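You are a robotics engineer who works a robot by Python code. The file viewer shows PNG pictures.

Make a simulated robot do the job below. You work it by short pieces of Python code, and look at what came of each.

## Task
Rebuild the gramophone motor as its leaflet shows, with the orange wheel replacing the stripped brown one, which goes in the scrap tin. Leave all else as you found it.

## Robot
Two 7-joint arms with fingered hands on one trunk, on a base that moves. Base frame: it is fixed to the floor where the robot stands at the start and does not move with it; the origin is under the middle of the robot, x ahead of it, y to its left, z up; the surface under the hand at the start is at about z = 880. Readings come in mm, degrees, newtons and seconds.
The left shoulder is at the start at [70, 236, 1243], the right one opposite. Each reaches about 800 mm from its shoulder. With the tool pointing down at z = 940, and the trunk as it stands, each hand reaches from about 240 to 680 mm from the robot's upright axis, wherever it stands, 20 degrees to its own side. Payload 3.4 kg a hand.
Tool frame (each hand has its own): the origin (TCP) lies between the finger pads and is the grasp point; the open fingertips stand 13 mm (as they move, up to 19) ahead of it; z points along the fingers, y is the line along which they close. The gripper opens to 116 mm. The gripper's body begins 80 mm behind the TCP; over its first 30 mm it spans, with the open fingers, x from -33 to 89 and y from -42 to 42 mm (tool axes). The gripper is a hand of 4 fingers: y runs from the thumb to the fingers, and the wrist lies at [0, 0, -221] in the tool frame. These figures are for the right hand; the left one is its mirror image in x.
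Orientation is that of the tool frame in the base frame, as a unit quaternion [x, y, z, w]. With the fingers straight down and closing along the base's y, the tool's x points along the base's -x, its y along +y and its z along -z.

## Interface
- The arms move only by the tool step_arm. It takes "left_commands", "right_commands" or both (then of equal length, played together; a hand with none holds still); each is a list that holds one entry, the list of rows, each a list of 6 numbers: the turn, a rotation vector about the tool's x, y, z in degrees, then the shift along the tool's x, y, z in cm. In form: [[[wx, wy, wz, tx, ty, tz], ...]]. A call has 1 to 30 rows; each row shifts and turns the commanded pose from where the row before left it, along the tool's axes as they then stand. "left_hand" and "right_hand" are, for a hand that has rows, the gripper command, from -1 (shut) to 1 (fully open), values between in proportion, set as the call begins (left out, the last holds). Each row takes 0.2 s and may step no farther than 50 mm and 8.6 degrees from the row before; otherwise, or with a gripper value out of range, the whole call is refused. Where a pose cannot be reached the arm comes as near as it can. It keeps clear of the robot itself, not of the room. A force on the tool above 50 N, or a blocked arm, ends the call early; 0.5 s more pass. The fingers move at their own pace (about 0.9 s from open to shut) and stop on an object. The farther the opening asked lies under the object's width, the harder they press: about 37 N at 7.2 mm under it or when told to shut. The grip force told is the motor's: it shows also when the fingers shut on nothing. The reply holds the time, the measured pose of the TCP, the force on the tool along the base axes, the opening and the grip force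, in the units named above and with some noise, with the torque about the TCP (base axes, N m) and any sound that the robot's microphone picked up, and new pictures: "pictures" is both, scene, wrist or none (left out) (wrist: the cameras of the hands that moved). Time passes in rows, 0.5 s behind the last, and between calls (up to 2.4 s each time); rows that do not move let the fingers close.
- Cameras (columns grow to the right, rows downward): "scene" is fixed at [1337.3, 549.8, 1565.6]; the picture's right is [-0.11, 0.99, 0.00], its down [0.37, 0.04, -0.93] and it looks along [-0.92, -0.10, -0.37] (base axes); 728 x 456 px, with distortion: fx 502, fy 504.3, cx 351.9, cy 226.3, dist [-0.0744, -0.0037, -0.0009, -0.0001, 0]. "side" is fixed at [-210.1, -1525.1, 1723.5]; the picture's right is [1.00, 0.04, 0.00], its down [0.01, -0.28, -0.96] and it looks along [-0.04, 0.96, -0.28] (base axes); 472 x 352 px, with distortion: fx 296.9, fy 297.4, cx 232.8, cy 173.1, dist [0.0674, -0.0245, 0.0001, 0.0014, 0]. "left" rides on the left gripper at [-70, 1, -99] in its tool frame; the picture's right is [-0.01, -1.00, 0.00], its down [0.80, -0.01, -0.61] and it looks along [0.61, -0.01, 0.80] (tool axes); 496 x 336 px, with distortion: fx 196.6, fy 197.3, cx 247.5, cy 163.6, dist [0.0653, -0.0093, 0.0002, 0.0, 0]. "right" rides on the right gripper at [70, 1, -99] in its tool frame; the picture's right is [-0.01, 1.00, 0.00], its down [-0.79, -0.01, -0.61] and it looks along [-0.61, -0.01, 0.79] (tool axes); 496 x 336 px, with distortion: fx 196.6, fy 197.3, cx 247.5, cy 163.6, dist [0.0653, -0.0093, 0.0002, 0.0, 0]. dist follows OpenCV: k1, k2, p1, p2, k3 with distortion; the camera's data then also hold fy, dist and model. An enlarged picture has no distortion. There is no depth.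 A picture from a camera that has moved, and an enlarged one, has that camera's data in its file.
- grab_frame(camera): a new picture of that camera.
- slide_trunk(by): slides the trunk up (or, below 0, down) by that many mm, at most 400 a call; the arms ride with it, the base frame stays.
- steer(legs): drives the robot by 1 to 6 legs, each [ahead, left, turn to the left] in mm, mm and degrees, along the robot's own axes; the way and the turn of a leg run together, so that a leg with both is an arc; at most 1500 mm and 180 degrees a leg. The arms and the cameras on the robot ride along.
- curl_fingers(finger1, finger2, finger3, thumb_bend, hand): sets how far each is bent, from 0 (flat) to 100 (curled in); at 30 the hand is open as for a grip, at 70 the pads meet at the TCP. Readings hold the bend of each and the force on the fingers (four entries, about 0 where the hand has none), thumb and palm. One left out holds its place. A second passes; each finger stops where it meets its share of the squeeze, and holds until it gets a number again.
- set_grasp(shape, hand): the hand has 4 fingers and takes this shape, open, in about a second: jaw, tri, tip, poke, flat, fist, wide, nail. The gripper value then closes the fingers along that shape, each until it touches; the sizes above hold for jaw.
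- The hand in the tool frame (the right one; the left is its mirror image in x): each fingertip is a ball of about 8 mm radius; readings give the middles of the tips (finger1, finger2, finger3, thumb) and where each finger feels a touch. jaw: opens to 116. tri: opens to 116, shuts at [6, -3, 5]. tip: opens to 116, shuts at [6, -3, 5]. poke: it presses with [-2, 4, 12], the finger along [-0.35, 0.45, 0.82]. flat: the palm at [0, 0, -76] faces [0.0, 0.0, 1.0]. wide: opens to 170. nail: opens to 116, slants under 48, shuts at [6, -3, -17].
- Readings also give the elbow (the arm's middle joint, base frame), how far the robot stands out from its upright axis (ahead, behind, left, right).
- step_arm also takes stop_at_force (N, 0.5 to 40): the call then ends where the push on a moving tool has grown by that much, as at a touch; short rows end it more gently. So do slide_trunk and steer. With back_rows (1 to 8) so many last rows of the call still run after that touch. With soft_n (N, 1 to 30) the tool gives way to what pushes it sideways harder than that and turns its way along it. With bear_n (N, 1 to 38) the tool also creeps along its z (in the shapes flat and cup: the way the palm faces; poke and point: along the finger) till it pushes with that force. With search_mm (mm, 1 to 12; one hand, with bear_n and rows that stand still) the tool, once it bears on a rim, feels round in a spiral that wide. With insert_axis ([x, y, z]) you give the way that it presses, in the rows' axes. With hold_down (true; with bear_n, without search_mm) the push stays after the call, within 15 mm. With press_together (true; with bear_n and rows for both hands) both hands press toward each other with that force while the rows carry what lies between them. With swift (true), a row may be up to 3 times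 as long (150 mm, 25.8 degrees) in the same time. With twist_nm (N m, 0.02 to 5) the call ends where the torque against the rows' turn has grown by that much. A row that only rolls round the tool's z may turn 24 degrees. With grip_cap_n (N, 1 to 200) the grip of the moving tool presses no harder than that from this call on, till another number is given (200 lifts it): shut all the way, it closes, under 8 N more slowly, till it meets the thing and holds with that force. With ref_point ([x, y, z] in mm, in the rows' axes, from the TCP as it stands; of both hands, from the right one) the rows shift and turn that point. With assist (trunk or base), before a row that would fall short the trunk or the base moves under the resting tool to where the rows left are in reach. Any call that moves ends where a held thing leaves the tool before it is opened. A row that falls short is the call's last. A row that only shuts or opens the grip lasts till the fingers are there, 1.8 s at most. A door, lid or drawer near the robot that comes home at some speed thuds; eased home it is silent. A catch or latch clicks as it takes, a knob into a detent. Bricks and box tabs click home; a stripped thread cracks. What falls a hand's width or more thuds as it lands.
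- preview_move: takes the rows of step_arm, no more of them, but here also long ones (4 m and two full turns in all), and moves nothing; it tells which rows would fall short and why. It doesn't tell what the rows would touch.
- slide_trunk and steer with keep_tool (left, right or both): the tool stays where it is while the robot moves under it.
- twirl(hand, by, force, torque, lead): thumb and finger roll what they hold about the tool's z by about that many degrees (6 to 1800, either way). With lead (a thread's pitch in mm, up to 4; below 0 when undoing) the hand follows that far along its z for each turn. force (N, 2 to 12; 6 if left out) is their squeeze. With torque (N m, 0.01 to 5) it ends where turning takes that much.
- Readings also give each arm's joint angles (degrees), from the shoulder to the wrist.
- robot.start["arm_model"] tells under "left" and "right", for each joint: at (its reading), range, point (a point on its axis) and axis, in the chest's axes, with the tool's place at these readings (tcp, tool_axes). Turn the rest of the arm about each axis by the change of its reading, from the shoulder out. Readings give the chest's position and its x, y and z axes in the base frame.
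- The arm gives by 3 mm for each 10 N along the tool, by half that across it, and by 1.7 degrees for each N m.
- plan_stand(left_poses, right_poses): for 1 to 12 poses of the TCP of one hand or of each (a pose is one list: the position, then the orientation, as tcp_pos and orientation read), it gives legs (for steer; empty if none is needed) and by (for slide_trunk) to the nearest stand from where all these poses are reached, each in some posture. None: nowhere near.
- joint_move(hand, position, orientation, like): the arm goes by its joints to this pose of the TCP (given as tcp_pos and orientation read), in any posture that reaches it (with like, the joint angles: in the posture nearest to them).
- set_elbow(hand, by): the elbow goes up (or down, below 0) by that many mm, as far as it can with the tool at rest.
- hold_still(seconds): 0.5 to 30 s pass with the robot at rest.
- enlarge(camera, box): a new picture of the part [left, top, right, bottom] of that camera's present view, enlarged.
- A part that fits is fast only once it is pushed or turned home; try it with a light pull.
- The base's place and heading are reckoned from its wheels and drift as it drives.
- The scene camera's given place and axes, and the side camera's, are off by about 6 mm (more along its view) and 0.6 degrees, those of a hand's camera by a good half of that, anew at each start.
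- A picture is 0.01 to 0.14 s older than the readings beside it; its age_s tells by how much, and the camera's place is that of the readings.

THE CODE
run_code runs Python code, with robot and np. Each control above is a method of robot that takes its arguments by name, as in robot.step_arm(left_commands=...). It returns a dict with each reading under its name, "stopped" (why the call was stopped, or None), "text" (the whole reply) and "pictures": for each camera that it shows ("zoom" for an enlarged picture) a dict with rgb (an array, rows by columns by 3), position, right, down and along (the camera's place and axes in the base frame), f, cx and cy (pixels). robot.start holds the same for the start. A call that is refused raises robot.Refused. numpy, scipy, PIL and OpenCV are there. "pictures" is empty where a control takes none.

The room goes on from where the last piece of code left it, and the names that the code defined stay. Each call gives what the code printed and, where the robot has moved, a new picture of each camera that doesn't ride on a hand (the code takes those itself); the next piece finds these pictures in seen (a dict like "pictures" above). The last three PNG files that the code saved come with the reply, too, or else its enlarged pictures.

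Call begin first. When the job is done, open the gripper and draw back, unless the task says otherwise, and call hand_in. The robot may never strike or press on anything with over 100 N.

Request:
begin()

```text
The code runs in /workdir/runs/start0.
clock: 0.0
left_tcp_pos: [382.4, 413.2, 1158.3]
left_orientation: [-0.001, 1.0, 0.0, -0.001]
left_contact_force: [-0.2, 0.0, 0.4]
left_moment: [0.01, -0.01, -0.01]
left_grip_width: 115.8
left_grip_force: 0.1
left_shape: jaw
left_bend: [30.0, 30.0, 30.0, 30.0]
left_finger forces: [0.0, 0.1, 0.0, 0.0, 0.1, 0.0]
left_fingertips: [[-19.6, 66.3, 5.3], [19.7, 66.2, 5.0], [19.5, -65.9, 4.7], [-18.3, -65.3, 4.6]]
left_joint angles: [0.0, 102.3, 17.4, 109.1, -72.4, 101.8, -67.2]
left_elbow: [97.6, 501.5, 1310.5]
right_tcp_pos: [472.7, 43.2, 1175.8]
right_orientation: [0.0, 1.0, -0.001, -0.001]
right_contact_force: [0.0, 0.2, -0.6]
right_moment: [-0.03, 0.02, -0.02]
right_grip_width: 115.8
right_grip_force: 0.1
right_shape: jaw
right_bend: [30.0, 30.0, 30.0, 30.0]
right_finger forces: [0.1, 0.0, 0.0, 0.0, 0.0, 0.0]
right_fingertips: [[18.4, 65.8, 5.0], [-19.1, 65.9, 4.6], [-19.3, -66.1, 5.3], [19.4, -66.1, 4.4]]
right_joint angles: [93.4, -0.9, -64.0, 68.2, 83.1, -115.3, -21.6]
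right_elbow: [342.1, -206.4, 1271.2]
trunk travel left (down, up): [-750.0, 190.0]
robot x, y, heading: [1.1, -0.2, 0.1]
stands out: [519.0, 263.0, 571.0, 296.0]
chest position: [2.8, 3.4, 1242.1]
chest axes: [[1.0, 0.0, -0.0025], [0.0, 1.0, -0.0017], [0.0025, 0.0017, 1.0]]
at 0 s; pictures: scene, side
```

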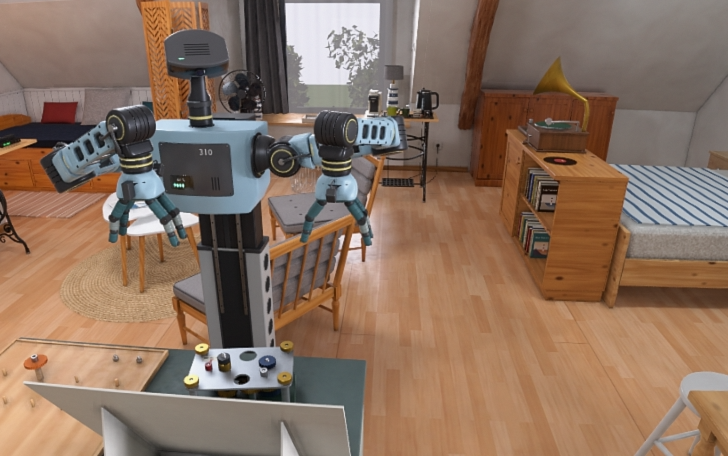

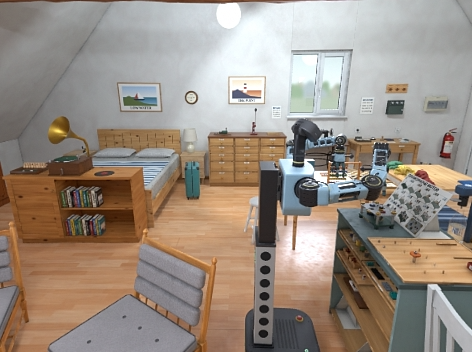

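```python
from PIL import Image
import numpy as np, cv2
def save(p,name,scale=1):
    im=Image.fromarray(p['rgb'])
    if scale!=1: im=im.resize((int(im.width*scale),int(im.height*scale)),Image.LANCZOS)
    im.save(name)
l=robot.grab_frame(camera='left'); r=robot.grab_frame(camera='right')
print(l['text']); print(l['pictures'].keys())
save(l['pictures']['left'],'l.png',2); save(r['pictures']['right'],'r.png',2)
z=robot.enlarge(camera='side',box=[340,160,472,290]); save(z['pictures']['zoom'],'z.png')
print({k:v for k,v in z['pictures']['zoom'].items() if k!='rgb'}, z['pictures']['zoom']['rgb'].shape)
print(robot.start['arm_model'])
```

```text
taken
dict_keys(['left'])
{'position': array([ -210.1, -1525.1,  1723.5]), 'right': array([0.999 , 0.0439, 0.    ]), 'down': array([ 0.0123, -0.2802, -0.9599]), 'along': array([-0.0422,  0.9589, -0.2805]), 'f': 816.2, 'cx': -177.9, 'cy': 35.5, 'age_s': 0.026} (351, 472, 3)
{'left': {'at': [0.0, 102.28, 17.38, 109.12, -72.44, 101.84, -67.16], 'range': [[-66.0, 170.0], [-23.0, 147.0], [-147.0, 147.0], [2.0, 144.0], [-164.0, 164.0], [-115.0, 115.0], [-172.0, 172.0]], 'point': [[66.9, 167.0, 0.6], [66.9, 233.9, 0.7], [66.8, 314.1, 18.3], [94.1, 499.2, 67.8], [190.5, 488.1, 96.5], [376.5, 409.6, 139.4], [376.7, 409.7, 84.4]], 'axis': [[0.0, -1.0, -0.0017], [1.0, 0.0, 0.0025], [0.0005, -0.9767, -0.2144], [0.3011, 0.2047, -0.9314], [-0.9012, 0.3805, -0.2077], [0.3882, 0.9216, 0.004], [-0.004, -0.0027, 1.0]], 'slides': [False, False, False, False, False, False, False], 'tcp': [377.4, 410.2, -82.1], 'tool_axes': [[-1.0, 0.0, -0.004], [0.0, 1.0, 0.0027], [0.004, 0.0027, -1.0]]}, 'right': {'at': [93.45, -0.94, -63.95, 68.19, 83.14, -115.3, -21.63], 'range': [[-66.0, 170.0], [-23.0, 147.0], [-147.0, 147.0], [2.0, 144.0], [-164.0, 164.0], [-115.0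, 115.0], [-172.0, 172.0]], 'point': [[66.9, -171.4, 0.0], [66.9, -238.3, -0.2], [148.8, -236.9, 5.0], [338.6, -208.0, 29.6], [397.8, -135.6, 68.4], [466.2, 37.6, 157.3], [466.4, 37.7, 102.3]], 'axis': [[0.0, -1.0, -0.0017], [0.0626, 0.0017, -0.998], [0.9979, 0.0164, 0.0626], [-0.049, -0.4406, 0.8964], [0.3315, 0.8394, 0.4307], [0.9296, -0.3686, 0.003], [0.0041, 0.0023, -1.0]], 'slides': [False, False, False, False, False, False, False], 'tcp': [467.1, 38.1, -64.1], 'tool_axes': [[-1.0, 0.0001, -0.0041], [0.0001, 1.0, 0.0023], [0.0041, 0.0023, -1.0]]}}
at 0 s; pictures: l.png, r.png, z.png
```

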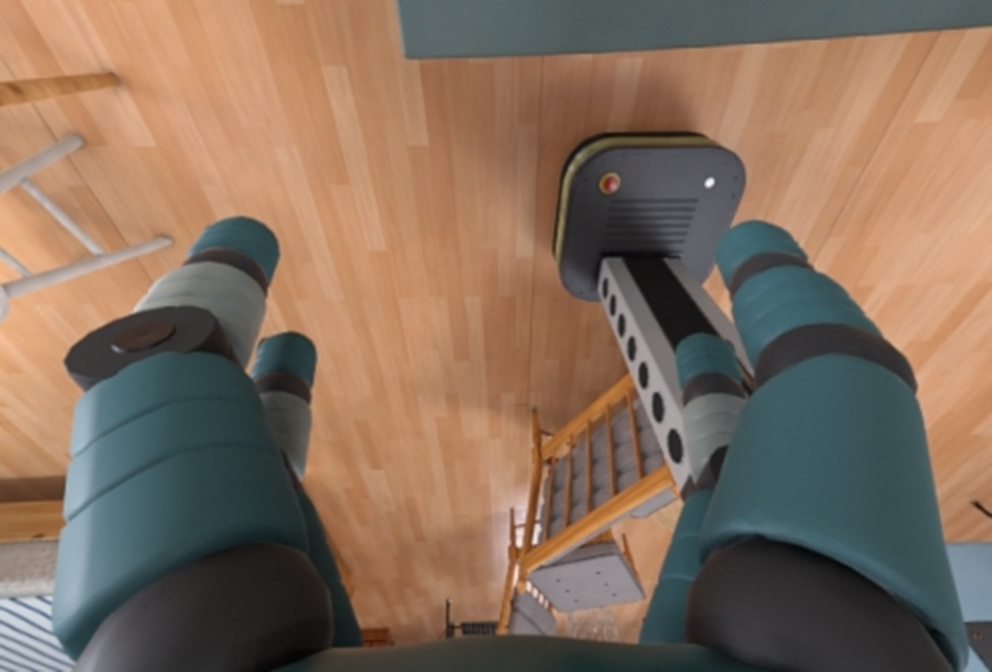

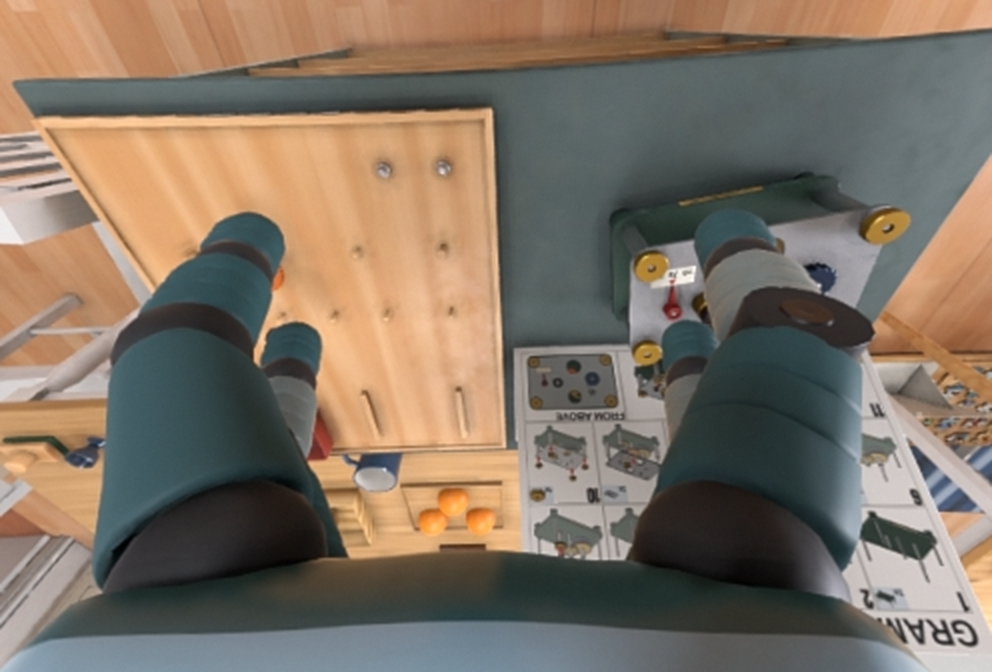

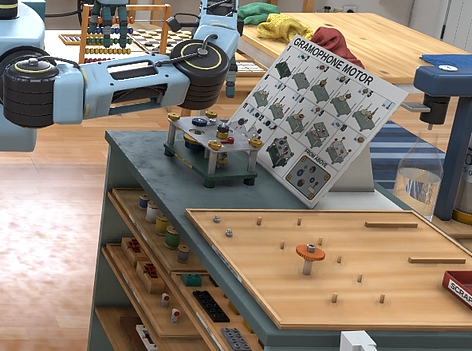

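```python
z=robot.enlarge(camera='side',box=[400,168,460,222]); save(z['pictures']['zoom'],'z1.png',2)
z=robot.enlarge(camera='scene',box=[175,330,305,410]); save(z['pictures']['zoom'],'z2.png',1.5)
z=robot.enlarge(camera='scene',box=[0,320,190,456]); save(z['pictures']['zoom'],'z3.png',1.5)
print({k:v for k,v in r['pictures']['right'].items() if k!='rgb'})
print(r.keys())
print(robot.start.keys())
```

```text
{'position': array([ 403.1,   43.4, 1275. ]), 'right': array([ 9.5e-03,  1.0e+00, -5.0e-04]), 'down': array([ 0.7949, -0.0072,  0.6067]), 'along': array([ 0.6066, -0.0061, -0.7949]), 'f': 196.6, 'cx': 247.5, 'cy': 163.6, 'fy': 197.3, 'dist': array([ 0.0653, -0.0093,  0.0002,  0.    ,  0.    ]), 'model': 'radial', 'age_s': 0.051}
dict_keys(['stopped', 'text', 'taken', 'pictures'])
dict_keys(['stopped', 'text', 'clock', 'left_tcp_pos', 'left_orientation', 'left_contact_force', 'left_moment', 'left_grip_width', 'left_grip_force', 'left_shape', 'left_bend', 'left_finger forces', 'left_fingertips', 'left_joint angles', 'left_elbow', 'right_tcp_pos', 'right_orientation', 'right_contact_force', 'right_moment', 'right_grip_width', 'right_grip_force', 'right_shape', 'right_bend', 'right_finger forces', 'right_fingertips', 'right_joint angles', 'right_elbow', 'trunk travel left (down, up)', 'robot x, y, heading', 'stands out', 'chest position', 'chest axes', 'pictures', 'arm_model'])
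at 0 s; pictures: z1.png, z2.png, z3.png
```

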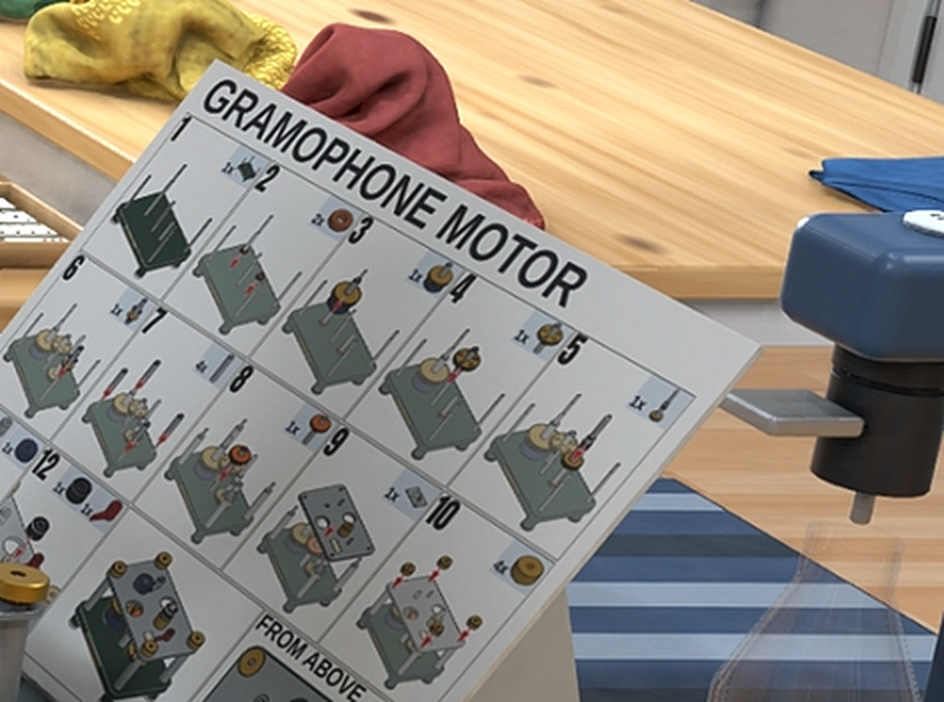

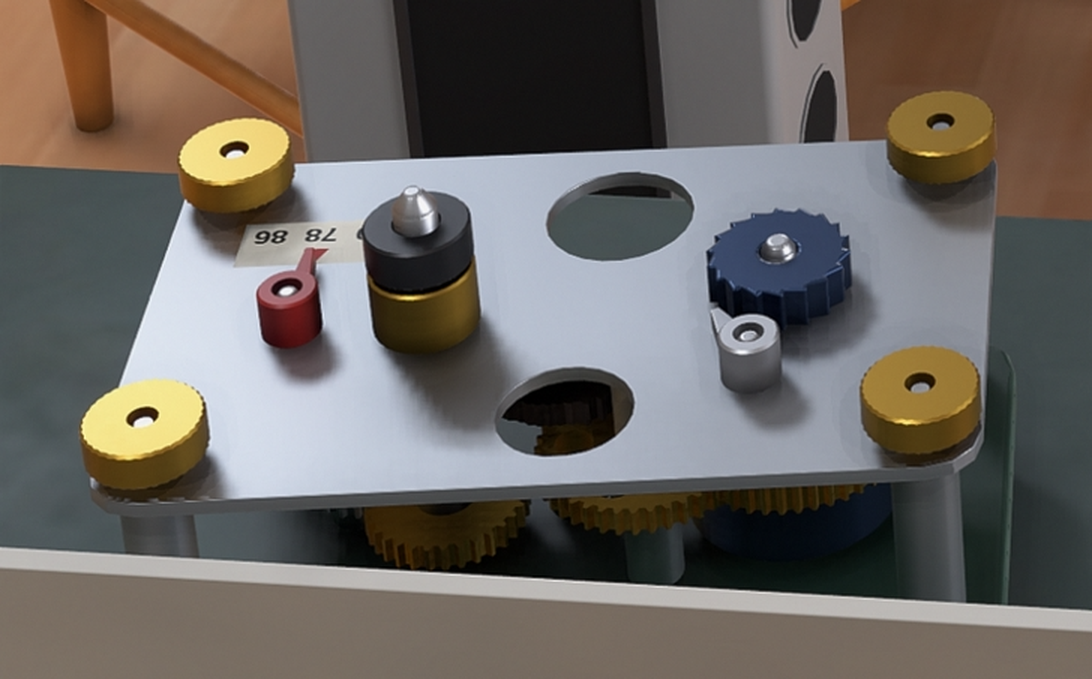

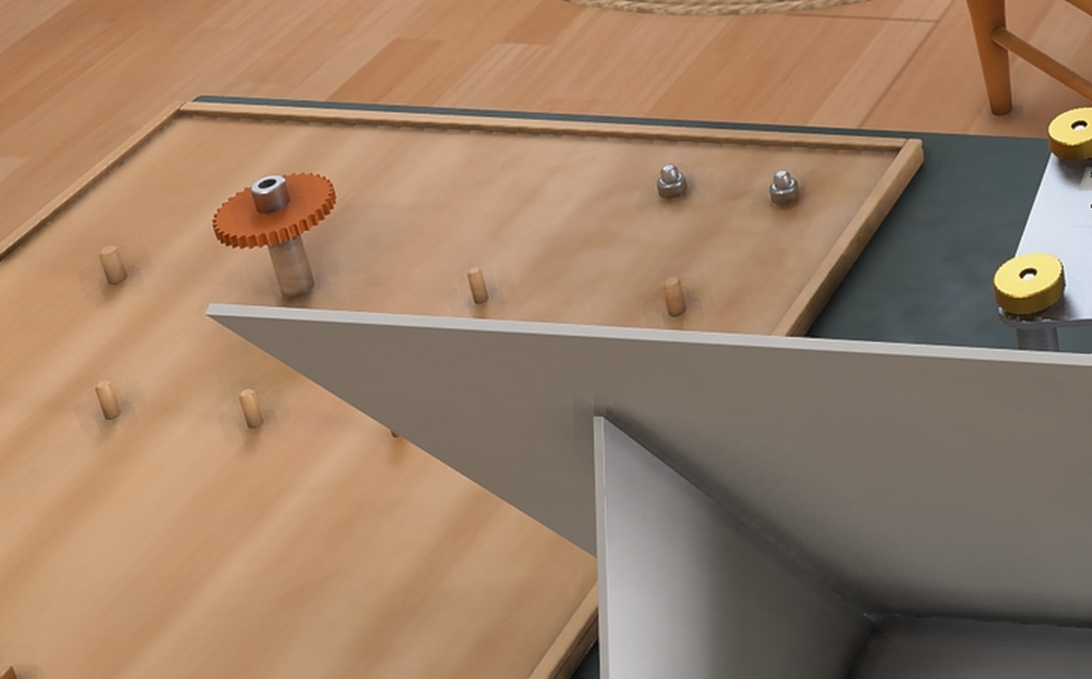

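```python
from scipy.spatial.transform import Rotation as Rot
import json, time
S={k:v for k,v in robot.start.items() if k not in('pictures','text')}
def upd(res):
    for k,v in res.items():
        if k not in('pictures','text'): S[k]=v
    return res
def zoom(cam,box,name=None,scale=1):
    z=robot.enlarge(camera=cam,box=[int(round(b)) for b in box])['pictures']['zoom']
    if name: save(z,name,scale)
    return z
def montage(ps,name,cols=2,scale=1.0):
    ims=[Image.fromarray(p['rgb']) if isinstance(p,dict) else p for p in ps]
    w=max(i.width for i in ims);h=max(i.height for i in ims)
    rows=(len(ims)+cols-1)//cols
    M=Image.new('RGB',(w*cols,h*rows))
    for k,i in enumerate(ims): M.paste(i,((k%cols)*w,(k//cols)*h))
    if scale!=1: M=M.resize((int(M.width*scale),int(M.height*scale)),Image.LANCZOS)
    M.save(name)
a=zoom('side',[385,190,430,224],'z1.png',2)
b=zoom('side',[400,205,445,239],'z2.png',2)
c=zoom('side',[355,190,410,232],'z3.png',2)
```

```text
at 0 s; pictures: z1.png, z2.png, z3.png
```

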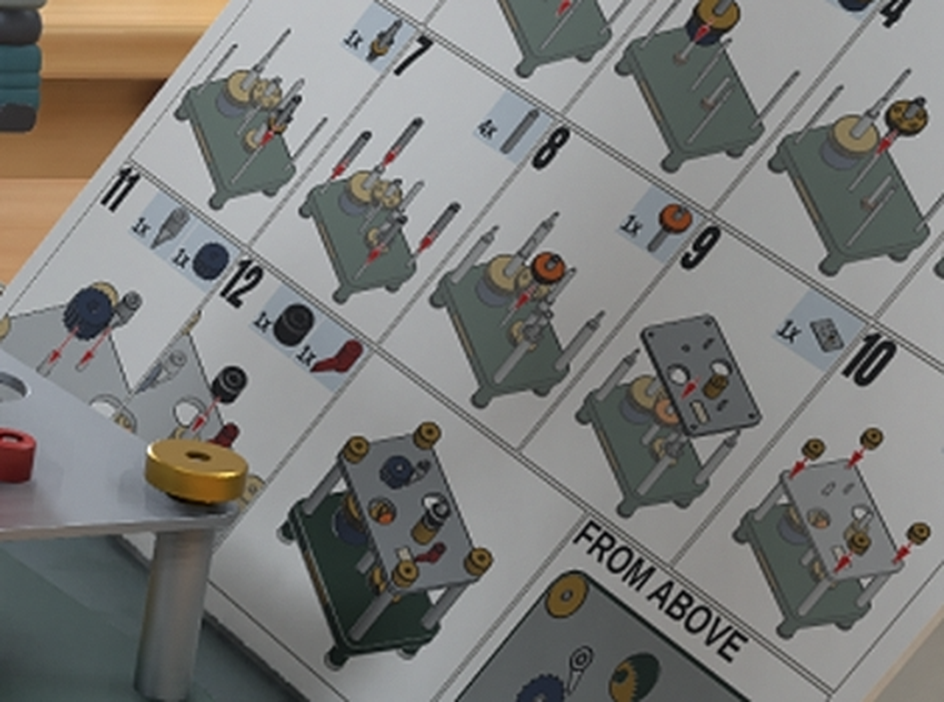

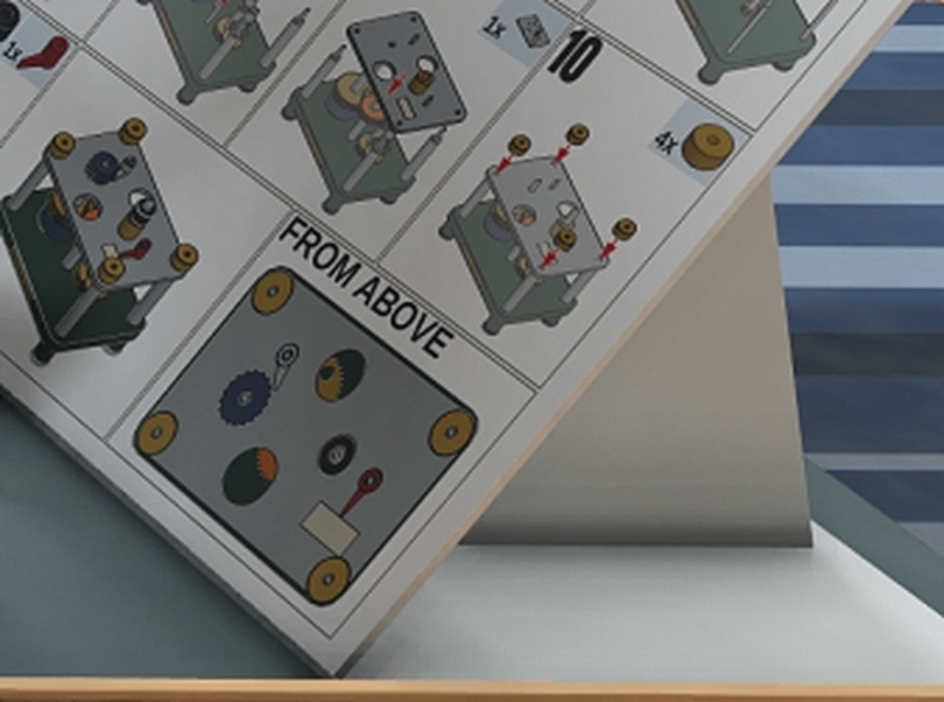

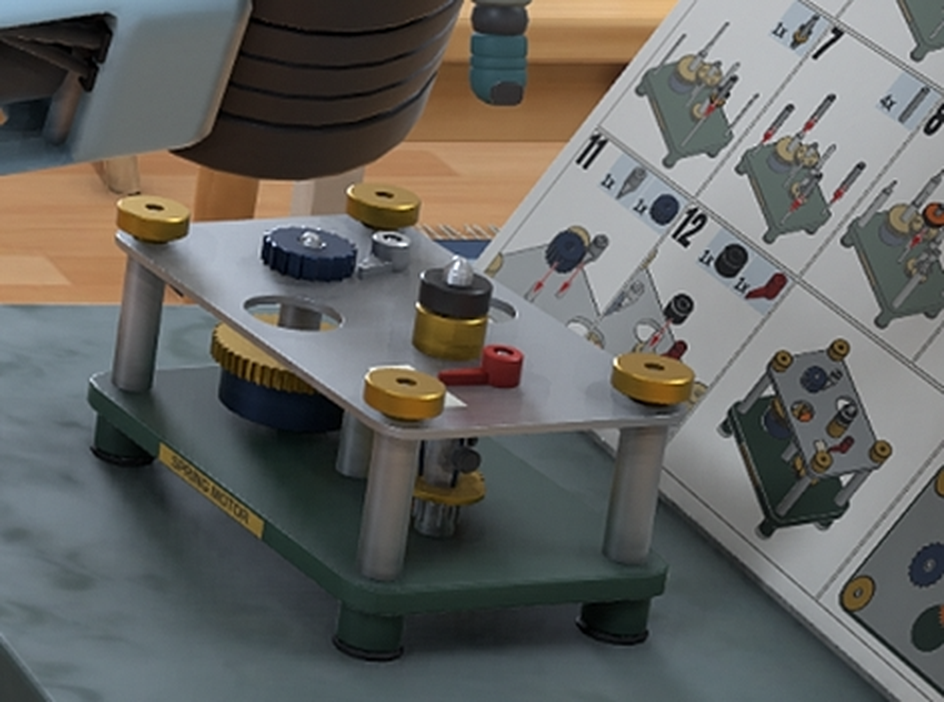

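```python
PIC={}
def keep(p,name,scale=1):
    q=dict(p); q['scale']=scale; PIC[name]=q; save(p,name+'.png',scale); return q
def Z(cam,box,name,scale=1):
    return keep(zoom(cam,box),name,scale)
def G(cam,name,scale=2):
    return keep(robot.grab_frame(camera=cam)['pictures'][cam],name,scale)
def ray(p,u,v):
    if isinstance(p,str): p=PIC[p]
    s=p.get('scale',1)
    u=(u+0.5)/s-0.5; v=(v+0.5)/s-0.5
    fx=p['f'];fy=p.get('fy',fx)
    if 'dist' in p:
        K=np.array([[fx,0,p['cx']],[0,fy,p['cy']],[0,0,1.]])
        xy=cv2.undistortPoints(np.array([[[u,v]]],float),K,np.array(p['dist'],float))[0,0]
    else: xy=np.array([(u-p['cx'])/fx,(v-p['cy'])/fy])
    d=xy[0]*np.array(p['right'])+xy[1]*np.array(p['down'])+np.array(p['along'])
    return np.array(p['position'],float),d/np.linalg.norm(d)
def proj(p,P):
    if isinstance(p,str): p=PIC[p]
    s=p.get('scale',1)
    d=np.array(P,float)-p['position']
    x=d@p['right']/(d@p['along']);y=d@p['down']/(d@p['along'])
    if 'dist' in p:
        k1,k2,p1,p2,k3=p['dist'];r2=x*x+y*y;c=1+k1*r2+k2*r2*r2+k3*r2**3
        x,y=x*c+2*p1*x*y+p2*(r2+2*x*x),y*c+p1*(r2+2*y*y)+2*p2*x*y
    u=p['f']*x+p['cx'];v=p.get('fy',p['f'])*y+p['cy']
    return np.array([(u+0.5)*s-0.5,(v+0.5)*s-0.5])
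def atz(p,u,v,z):
    o,d=ray(p,u,v); return o+d*(z-o[2])/d[2]
def tri(*obs):
    A=np.zeros((3,3));b=np.zeros(3);rs=[]
    for p,u,v in obs:
        o,d=ray(p,u,v);M=np.eye(3)-np.outer(d,d);A+=M;b+=M@o;rs.append((o,M))
    X=np.linalg.solve(A,b)
    return X,[round(float(np.linalg.norm(M@(X-o))),2) for o,M in rs]
np.set_printoptions(precision=2,suppress=True,linewidth=160)
Z('scene',[175,330,305,410],'sc0',1.5); Z('side',[355,190,410,232],'si0',2)
for n,a,b in [('nutFR',(234,150),(405,381)),('nutFL',(940,121),(153,206)),('nutBR',(142,417),(654,363)),('nutBL',(920,382),(383,193)),('spindle',(413,190),(459,259)),('ratchet',(778,241),(311,234)),('pawl',(749,329),(390,237)),('lever',(288,287),(505,351))]:
    print(n,*tri(('sc0',*a),('si0',*b)))
```

```text
nutFR [580.23 174.91 993.18] [3.45, 3.45]
nutFL [551.24 336.19 994.5 ] [2.0, 2.0]
nutBR [674.73 192.51 994.49] [3.99, 3.99]
nutBL [645.36 353.4  995.22] [2.7, 2.7]
spindle [ 621.15  234.8  1016.4 ] [3.56, 3.56]
ratchet [600.84 310.34 994.7 ] [2.73, 2.73]
pawl [630.9  311.7  993.74] [3.16, 3.16]
lever [627.96 205.85 992.83] [4.21, 4.21]
at 0 s; pictures: sc0.png, si0.png
```

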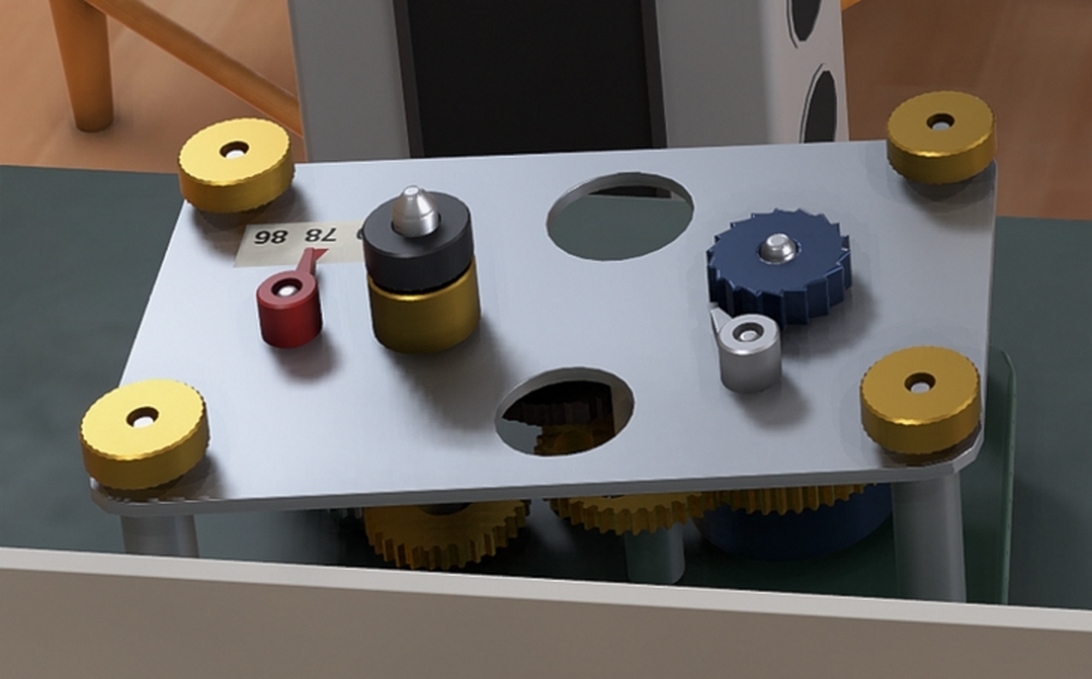

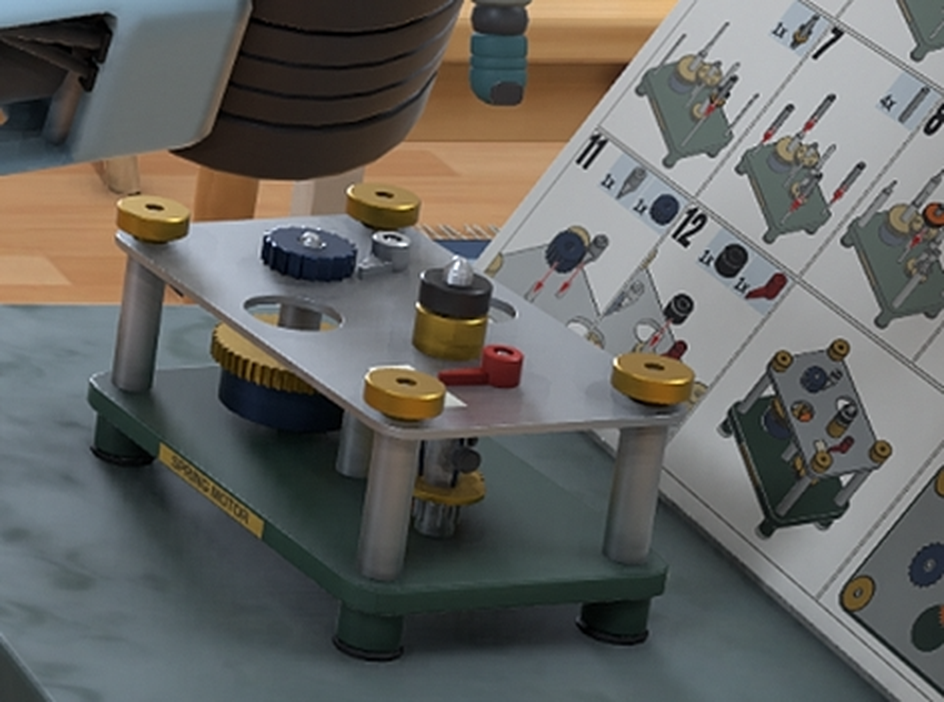

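```python
Z('scene',[0,320,190,456],'sc1',1.5); Z('side',[385,225,472,290],'si1',2); Z('side',[330,160,472,290],'si2',2)
```

```text
at 0 s; pictures: sc1.png, si1.png, si2.png
```

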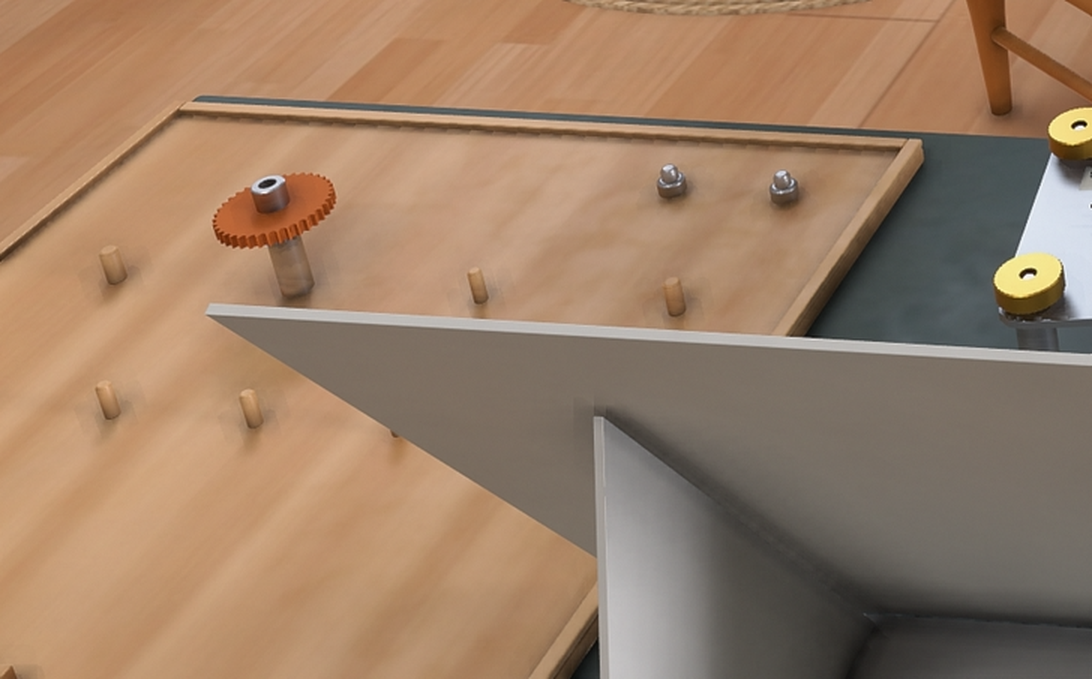

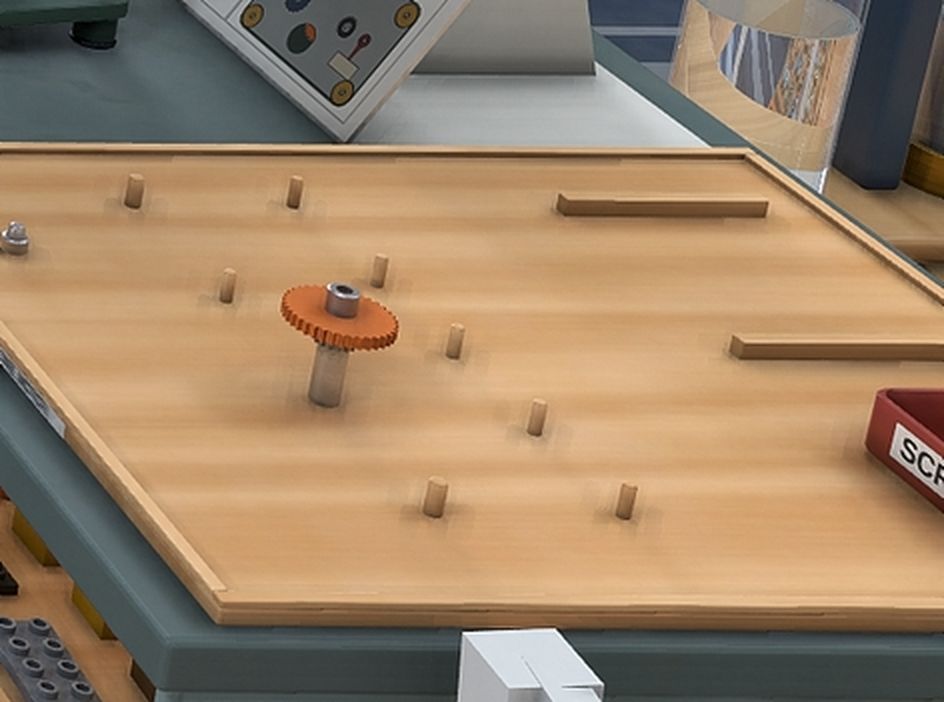

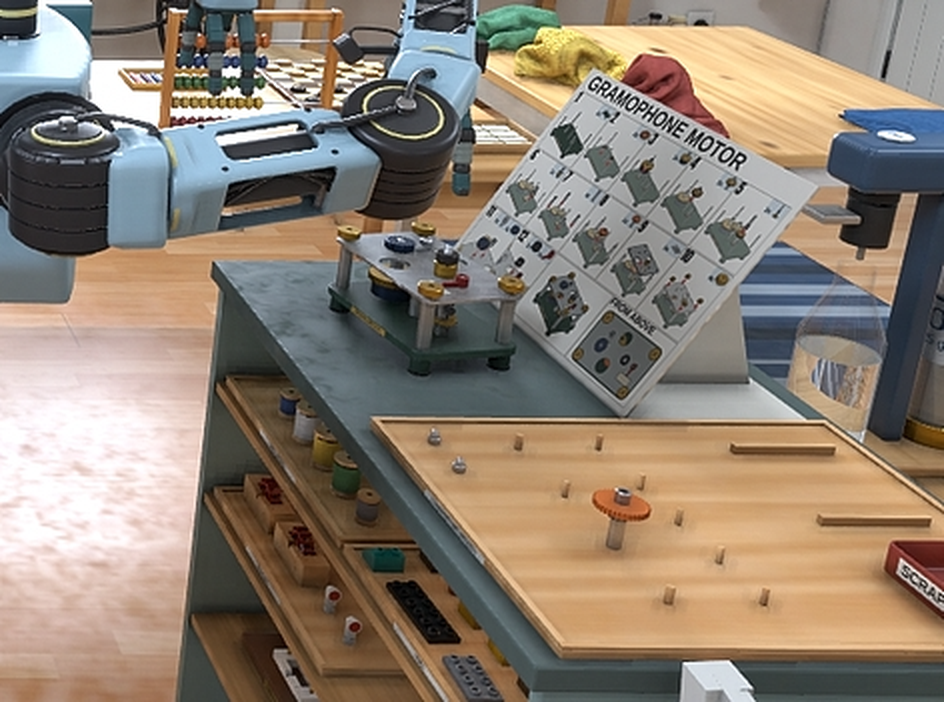

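```python
print('orange top',*tri(('sc1',268,184),('si1',343,291)))
print('stud1',*tri(('sc1',783,175),('si2',434,430)))
print('stud2',*tri(('sc1',670,169),('si2',459,460)))
print('peg',*tri(('sc1',671,280),('si1',135,177)))
print('peg',*tri(('sc1',476,270),('si1',229,271)))
print('peg',*tri(('sc1',110,249),('si1',437,481)))
print('peg',*tri(('sc1',105,384),('si1',628,486)))
print('peg',*tri(('sc1',249,392),('si1',538,402)))
print('leaflet top corner',*tri(('sc1',207,308),('si2',818,184)))
for n,uv in dict(benchFL=(213,262),benchFR=(535,668),boardFL=(372,420),boardBL=(828,422),boardFR=(560,655),rail1a=(732,453),rail1b=(834,455),rail2a=(820,526),rail2b=(929,527),tin=(886,572),leafb=(622,416)).items():
    print(n,atz('si2',*uv,886))
def pose(h):
    return np.array(S[h+'_tcp_pos'],float),Rot.from_quat(S[h+'_orientation'])
def mkrows(p0,R0,p1,R1,mm=30,deg=7,n=None):
    dr=(R0.inv()*R1).as_rotvec(); ang=np.degrees(np.linalg.norm(dr)); d=np.linalg.norm(p1-p0)
    if n is None: n=max(1,int(np.ceil(d/mm)),int(np.ceil(ang/deg)))
    rows=[];R=R0
    for i in range(n):
        t=R.inv().apply((p1-p0)/n)/10
        rows.append([*np.degrees(dr/n),*t]); R=R*Rot.from_rotvec(dr/n)
    return [[float(x) for x in r] for r in rows]
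DOWN=Rot.from_quat([0,1,0,0])
def Rz(a): return Rot.from_euler('z',a,degrees=True)
def Rx(a): return Rot.from_euler('x',a,degrees=True)
def Ry(a): return Rot.from_euler('y',a,degrees=True)
def st(h):
    p,R=pose(h)
    e=(R*DOWN.inv()).as_euler('ZYX',degrees=True)
    return f"{h} p={p} ypr={e} F={S[h+'_contact_force']} M={S[h+'_moment']} w={S[h+'_grip_width']} gf={S[h+'_grip_force']} stop={S['stopped']}"
def step(h,rows,grip=None,**kw):
    a={h+'_commands':[rows]}
    if grip is not None: a[h+'_hand']=float(grip)
    res=upd(robot.step_arm(**a,**kw)); 
    return res
def prev(h,p,R=None):
    p0,R0=pose(h)
    if R is None: R=R0
    return robot.preview_move(**{h+'_commands':[mkrows(p0,R0,np.array(p,float),R,mm=100,deg=20)]})['text']
def move(h,p,R=None,mm=30,deg=7,grip=None,quiet=False,**kw):
    p0,R0=pose(h)
    if R is None: R=R0
    rows=mkrows(p0,R0,np.array(p,float),R,mm,deg)
    for i in range(0,len(rows),30):
        res=step(h,rows[i:i+30],grip,**kw)
        if res['stopped']: break
    if not quiet: print(st(h))
    return res
print(prev('right',[600,-100,1100],DOWN))
print(prev('right',[600,230,1000],DOWN))
print(prev('left',[600,230,1000],DOWN))
```

```text
orange top [ 604.82 -185.27  951.77] [5.47, 5.47]
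stud1 [521.51  -1.   910.32] [3.58, 3.58]
stud2 [521.85 -57.3  908.72] [4.42, 4.42]
peg [600.38 -10.55 912.72] [4.8, 4.8]
peg [602.77 -99.7  911.86] [5.37, 5.37]
peg [ 605.85 -271.02  911.  ] [5.72, 5.72]
peg [ 686.59 -234.64  896.67] [25.92, 25.92]
peg [ 686.53 -169.1   897.7 ] [25.72, 25.72]
leaflet top corner [ 899.06   77.25 1153.76] [6.03, 6.03]
benchFL [443.13 483.04 886.  ]
benchFR [ 461.6  -358.29  886.  ]
boardFL [488.1   58.69 886.  ]
boardBL [967.4  75.4 886. ]
boardFR [ 490.28 -340.07  886.  ]
rail1a [827.62   4.41 886.  ]
rail1b [928.68   4.82 886.  ]
rail2a [ 829.48 -131.16  886.  ]
rail2b [ 930.38 -128.44  886.  ]
tin [ 839.93 -205.76  886.  ]
leafb [757.07  79.28 886.  ]
every row is in reach
right fingertips at the last pose, as now bent (base frame): [[580.0, -36.0, 1096.0], [618.0, -36.0, 1096.0], [618.0, -168.0, 1096.0], [580.0, -168.0, 1096.0]]
right hand would fall short: row 2, 3 (row 2: joint 2 at its end (1 is at the shoulder); short by 82.0 mm and 0.0 degrees; no clear posture reaches the last pose from here; it does with the base 141.0 mm ahead and 141.0 to the left; with assist the robot looks for a place from which the rows are in reach)
right fingertips at the last pose, as now bent (base frame): [[580.0, 294.0, 997.0], [618.0, 294.0, 997.0], [618.0, 162.0, 997.0], [580.0, 162.0, 997.0]]
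left hand would fall short: row 4 (row 4: joint 1, 2 at its end (1 is at the shoulder); short by 42.0 mm and 0.0 degrees; another posture of the arm reaches the last pose; with assist the robot looks for a place from which the rows are in reach)
left fingertips at the last pose, as now bent (base frame): [[618.0, 295.0, 996.0], [580.0, 296.0, 996.0], [580.0, 164.0, 996.0], [618.0, 163.0, 996.0]]
at 0 s; pictures: scene, side
```

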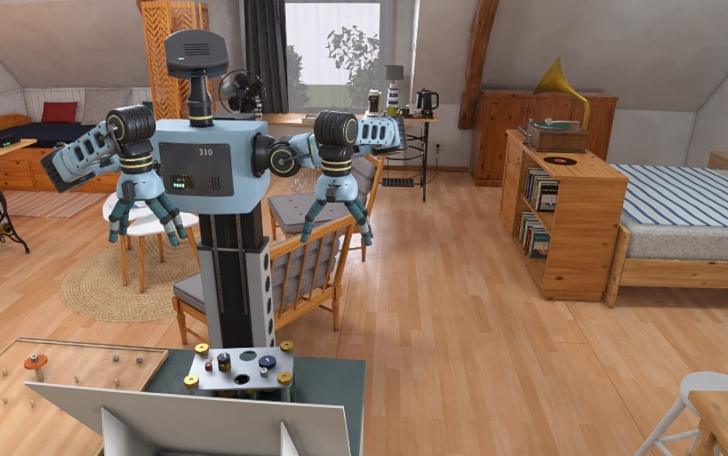

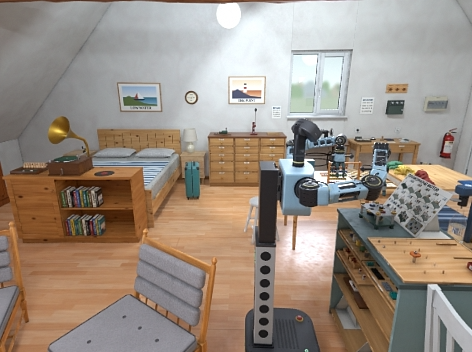

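```python
from scipy.optimize import least_squares
AM=robot.start['arm_model']
def fk(h,q,full=False):
    m=AM[h]; R=np.eye(3); t=np.zeros(3); pts=[]
    for i in range(7):
        a=np.array(m['axis'][i],float);a/=np.linalg.norm(a);p=np.array(m['point'][i],float)
        pts.append(R@p+t)
        Ri=cv2.Rodrigues(a*np.radians(q[i]-m['at'][i]))[0]
        t=R@(p-Ri@p)+t; R=R@Ri
    P=R@np.array(m['tcp'])+t; A=R@np.array(m['tool_axes']).T
    return (P,A,pts) if full else (P,A)
def ik(h,P,A,q0,margin=4):
    rg=np.array(AM[h]['range']);lo=rg[:,0]+margin;hi=rg[:,1]-margin
    def f(q):
        p,a=fk(h,q); return np.r_[p-P,200*cv2.Rodrigues(a@A.T)[0].ravel(),0.003*(q-q0)]
    s=least_squares(f,np.clip(q0,lo+.01,hi-.01),bounds=(lo,hi),max_nfev=60)
    return s.x,np.linalg.norm(s.fun[:6])
pts={'nFR':(580,175,990),'nFL':(551,336,990),'nBR':(675,192,990),'nBL':(645,353,990),'nBLup':(645,353,1050),'nFLup':(551,336,1050),'peg1':(600,-10,905),'org':(605,-185,945),'peg4':(606,-271,905),'pegB1':(690,-10,905),'pegB5':(690,-271,905),'rail':(880,-60,920)}
q0=np.array([40,30,-40,80,60,-80,0.])
for bx,by,hd,cz in [(150,250,0,1300),(150,320,0,1300),(150,200,0,1300)]:
    print(bx,by,hd,cz)
    for n,p in pts.items():
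        P=Rz(-hd).apply(np.array(p)-[bx,by,cz]);A=(Rz(-hd)*DOWN).as_matrix()
        q,e=ik('right',P,A,q0);print('  ',n,round(e,1),q.round(0))
```

```text
150 250 0 1300
   nFR 0.0 [  57.   27.  -68.  102.   62. -101.  -24.]
   nFL 0.0 [ 73.   0. -88.  82.  73. -89.  -8.]
   nBR 0.0 [ 70.  16. -77.  72.  70. -91. -36.]
   nBL 0.0 [ 76. -14. -85.  45.  74. -86. -31.]
   nBLup 0.0 [ 83. -13. -84.  49.  80. -91. -28.]
   nFLup 0.0 [ 81.   0. -86.  84.  80. -93.  -7.]
   peg1 0.0 [ 40.  50. -56.  98.  59. -86. -50.]
   org 0.0 [ 28.  63. -32.  88.  66. -88. -78.]
   peg4 0.0 [ 29.  60. -31.  68.  65. -82. -95.]
   pegB1 0.0 [ 51.  36. -59.  71.  59. -86. -62.]
   pegB5 0.0 [  61.   38.  -48.   21.   60.  -77. -112.]
   rail 73.8 [ 72.  11. -65.  11.  64. -62. -91.]
150 320 0 1300
   nFR 0.0 [ 54.  40. -65. 108.  65. -99. -30.]
   nFL 0.0 [ 66.  14. -81.  96.  67. -95. -11.]
   nBR 0.0 [ 62.  26. -66.  80.  64. -96. -43.]
   nBL 0.0 [ 76.   3. -87.  66.  76. -87. -27.]
   nBLup 0.0 [ 80.   4. -82.  69.  78. -94. -26.]
   nFLup 0.0 [  70.   13.  -75.   98.   72. -103.   -9.]
   peg1 0.0 [ 32.  56. -46.  96.  61. -85. -61.]
   org 0.0 [ 27.  63. -27.  76.  66. -88. -91.]
   peg4 0.0 [  37.   55.  -27.   46.   60.  -82. -112.]
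   pegB1 0.0 [ 51.  42. -58.  67.  63. -83. -71.]
   pegB5 24.4 [  64.   39.  -45.   11.   58.  -71. -122.]
   rail 81.6 [ 71.  17. -60.  11.  62. -61. -97.]
150 200 0 1300
   nFR 0.0 [ 62.  19. -74.  96.  64. -98. -19.]
   nFL 0.0 [ 75. -11. -90.  69.  75. -87. -10.]
   nBR 0.0 [ 75.   7. -84.  64.  75. -87. -34.]
   nBL 19.1 [ 78. -19. -90.  42.  79. -80. -28.]
   nBLup 16.0 [ 86. -19. -90.  43.  86. -85. -28.]
   nFLup 0.0 [ 84. -10. -89.  71.  84. -90.  -8.]
   peg1 0.0 [ 41.  43. -58.  98.  56. -89. -45.]
   org 0.0 [ 30.  60. -36.  94.  65. -89. -69.]
   peg4 0.0 [ 28.  61. -35.  78.  66. -82. -85.]
   pegB1 0.0 [ 52.  30. -59.  70.  56. -87. -57.]
   pegB5 0.0 [ 53.  44. -49.  45.  63. -81. -96.]
   rail 71.4 [ 73.   8. -73.  11.  70. -62. -86.]
at 0 s; pictures: none, as the robot has not moved
```

```python
keep(r['pictures']['right'],'r0',2);keep(l['pictures']['left'],'l0',2)
for uv in [(15,82),(250,78),(500,72),(800,47),(985,30)]: print('edge',atz('r0',*uv,880))
for uv in [(408,57),(700,48),(985,27)]: print('edge L',atz('l0',*uv,880))
for uv in [(650,133),(557,240),(745,185)]: print('base',atz('l0',*uv,150),atz('l0',*uv,250))
for uv in [(350,50),(665,35)]: print('bench foot',atz('r0',*uv,0))
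Z('side',[220,190,400,352],'si3',2)
```

```text
edge [ 450.64 -347.65  880.  ]
edge [ 443.25 -160.63  880.  ]
edge [437.89  46.63 880.  ]
edge [428.57 283.66 880.  ]
edge [424.36 414.85 880.  ]
edge L [429.07 483.29 880.  ]
edge L [435.24 259.31 880.  ]
edge L [442.68  61.09 880.  ]
base [230.92  21.35 150.  ] [251.07  56.98 250.  ]
base [-57.33 223.78 150.  ] [-11.15 241.13 250.  ]
base [ 101.45 -265.92  150.  ] [ 133.29 -204.35  250.  ]
bench foot [ 469.25 -335.43    0.  ]
bench foot [448.17 472.83   0.  ]
at 0 s; pictures: r0.png, l0.png, si3.png
```

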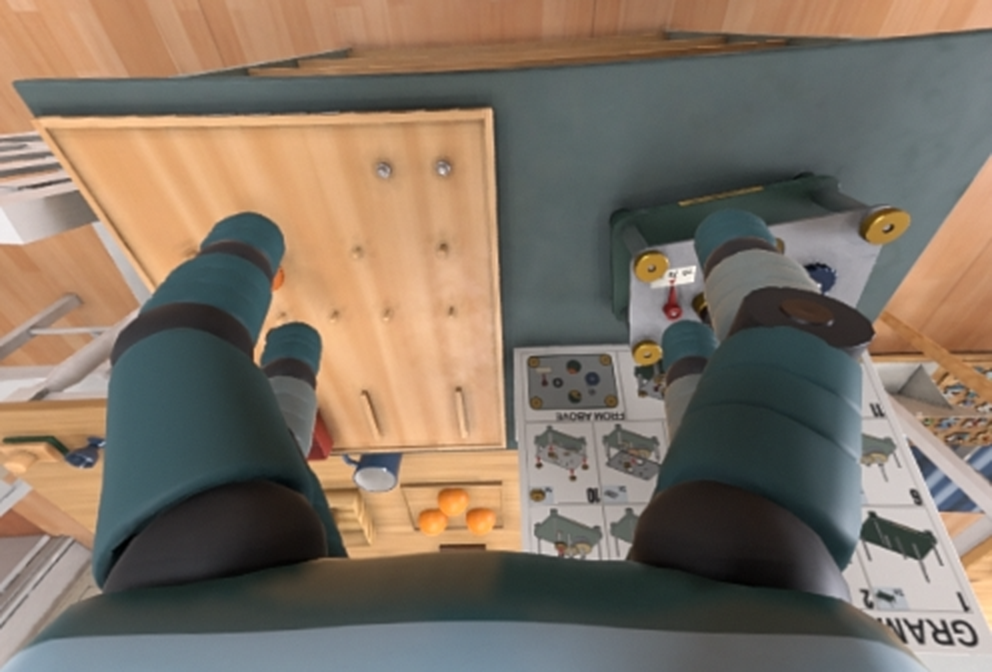

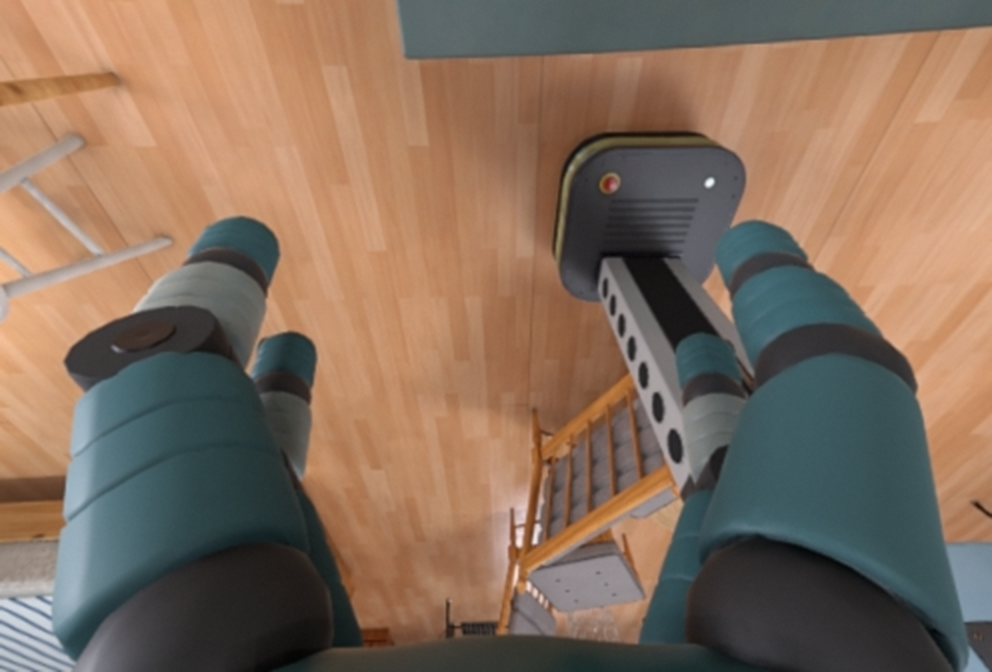

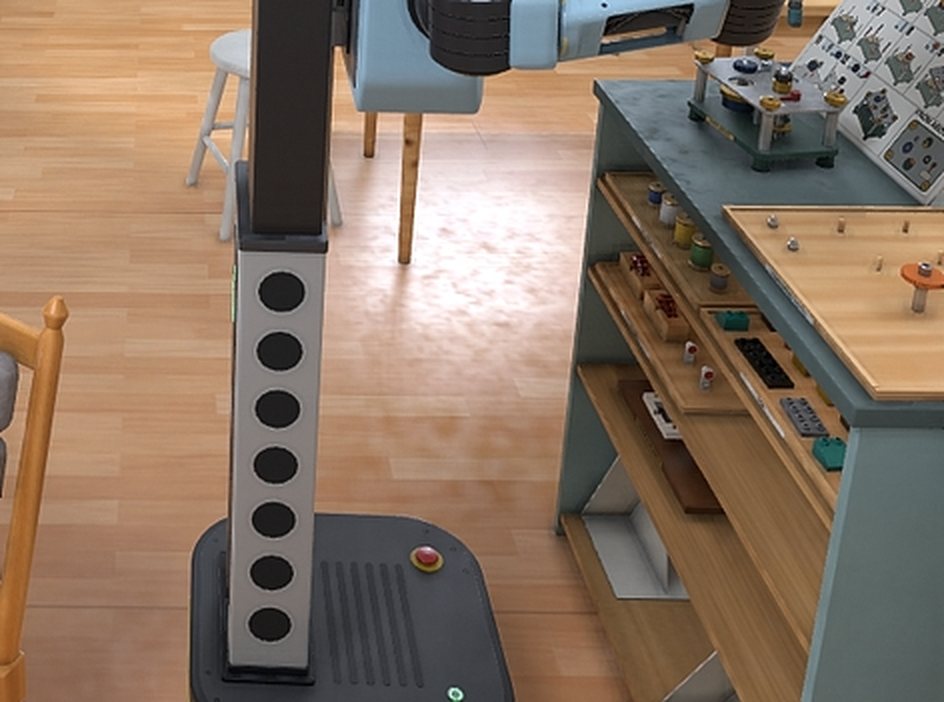

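```python
upd(robot.slide_trunk(by=60))
res=upd(robot.steer(legs=[[0,270,0],[135,0,0]]))
print(res['text'])
G('right','r1')
```

```text
clock: 5.4
left_tcp_pos: [514.6, 684.6, 1218.5]
left_orientation: [-0.002, 1.0, -0.001, -0.001]
left_contact_force: [0.2, 0.5, -0.3]
left_moment: [0.0, 0.03, -0.03]
left_grip_width: 115.8
left_grip_force: 0.1
left_shape: jaw
left_bend: [30.0, 30.0, 30.0, 30.0]
left_finger forces: [0.0, 0.0, 0.0, 0.0, 0.0, 0.1]
left_fingertips: [[-19.6, 66.3, 5.3], [19.7, 66.2, 5.0], [19.5, -65.9, 4.7], [-18.3, -65.3, 4.6]]
left_joint angles: [-0.2, 102.1, 17.6, 109.2, -72.6, 101.9, -67.1]
left_elbow: [231.1, 772.0, 1369.1]
right_tcp_pos: [605.0, 313.8, 1237.9]
right_orientation: [-0.002, 1.0, -0.001, -0.002]
right_contact_force: [-0.3, 0.0, -0.2]
right_moment: [0.01, -0.01, 0.01]
right_grip_width: 115.8
right_grip_force: 0.0
right_shape: jaw
right_bend: [30.0, 30.0, 30.0, 30.0]
right_finger forces: [0.0, 0.1, 0.0, 0.0, 0.1, 0.1]
right_fingertips: [[18.4, 65.8, 5.0], [-19.1, 65.9, 4.6], [-19.3, -66.1, 5.3], [19.4, -66.1, 4.4]]
right_joint angles: [93.3, -1.0, -64.0, 68.2, 83.1, -115.3, -21.6]
right_elbow: [476.8, 66.5, 1333.6]
trunk travel left (down, up): [-811.0, 129.0]
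robot x, y, heading: [135.8, 267.2, 0.1]
stands out: [518.0, 263.0, 572.0, 296.0]
chest position: [135.5, 272.3, 1304.8]
chest axes: [[1.0, 0.0039, -0.0018], [-0.0039, 1.0, -0.0019], [0.0018, 0.0019, 1.0]]
at 5 s; pictures: scene, side, r1.png
```

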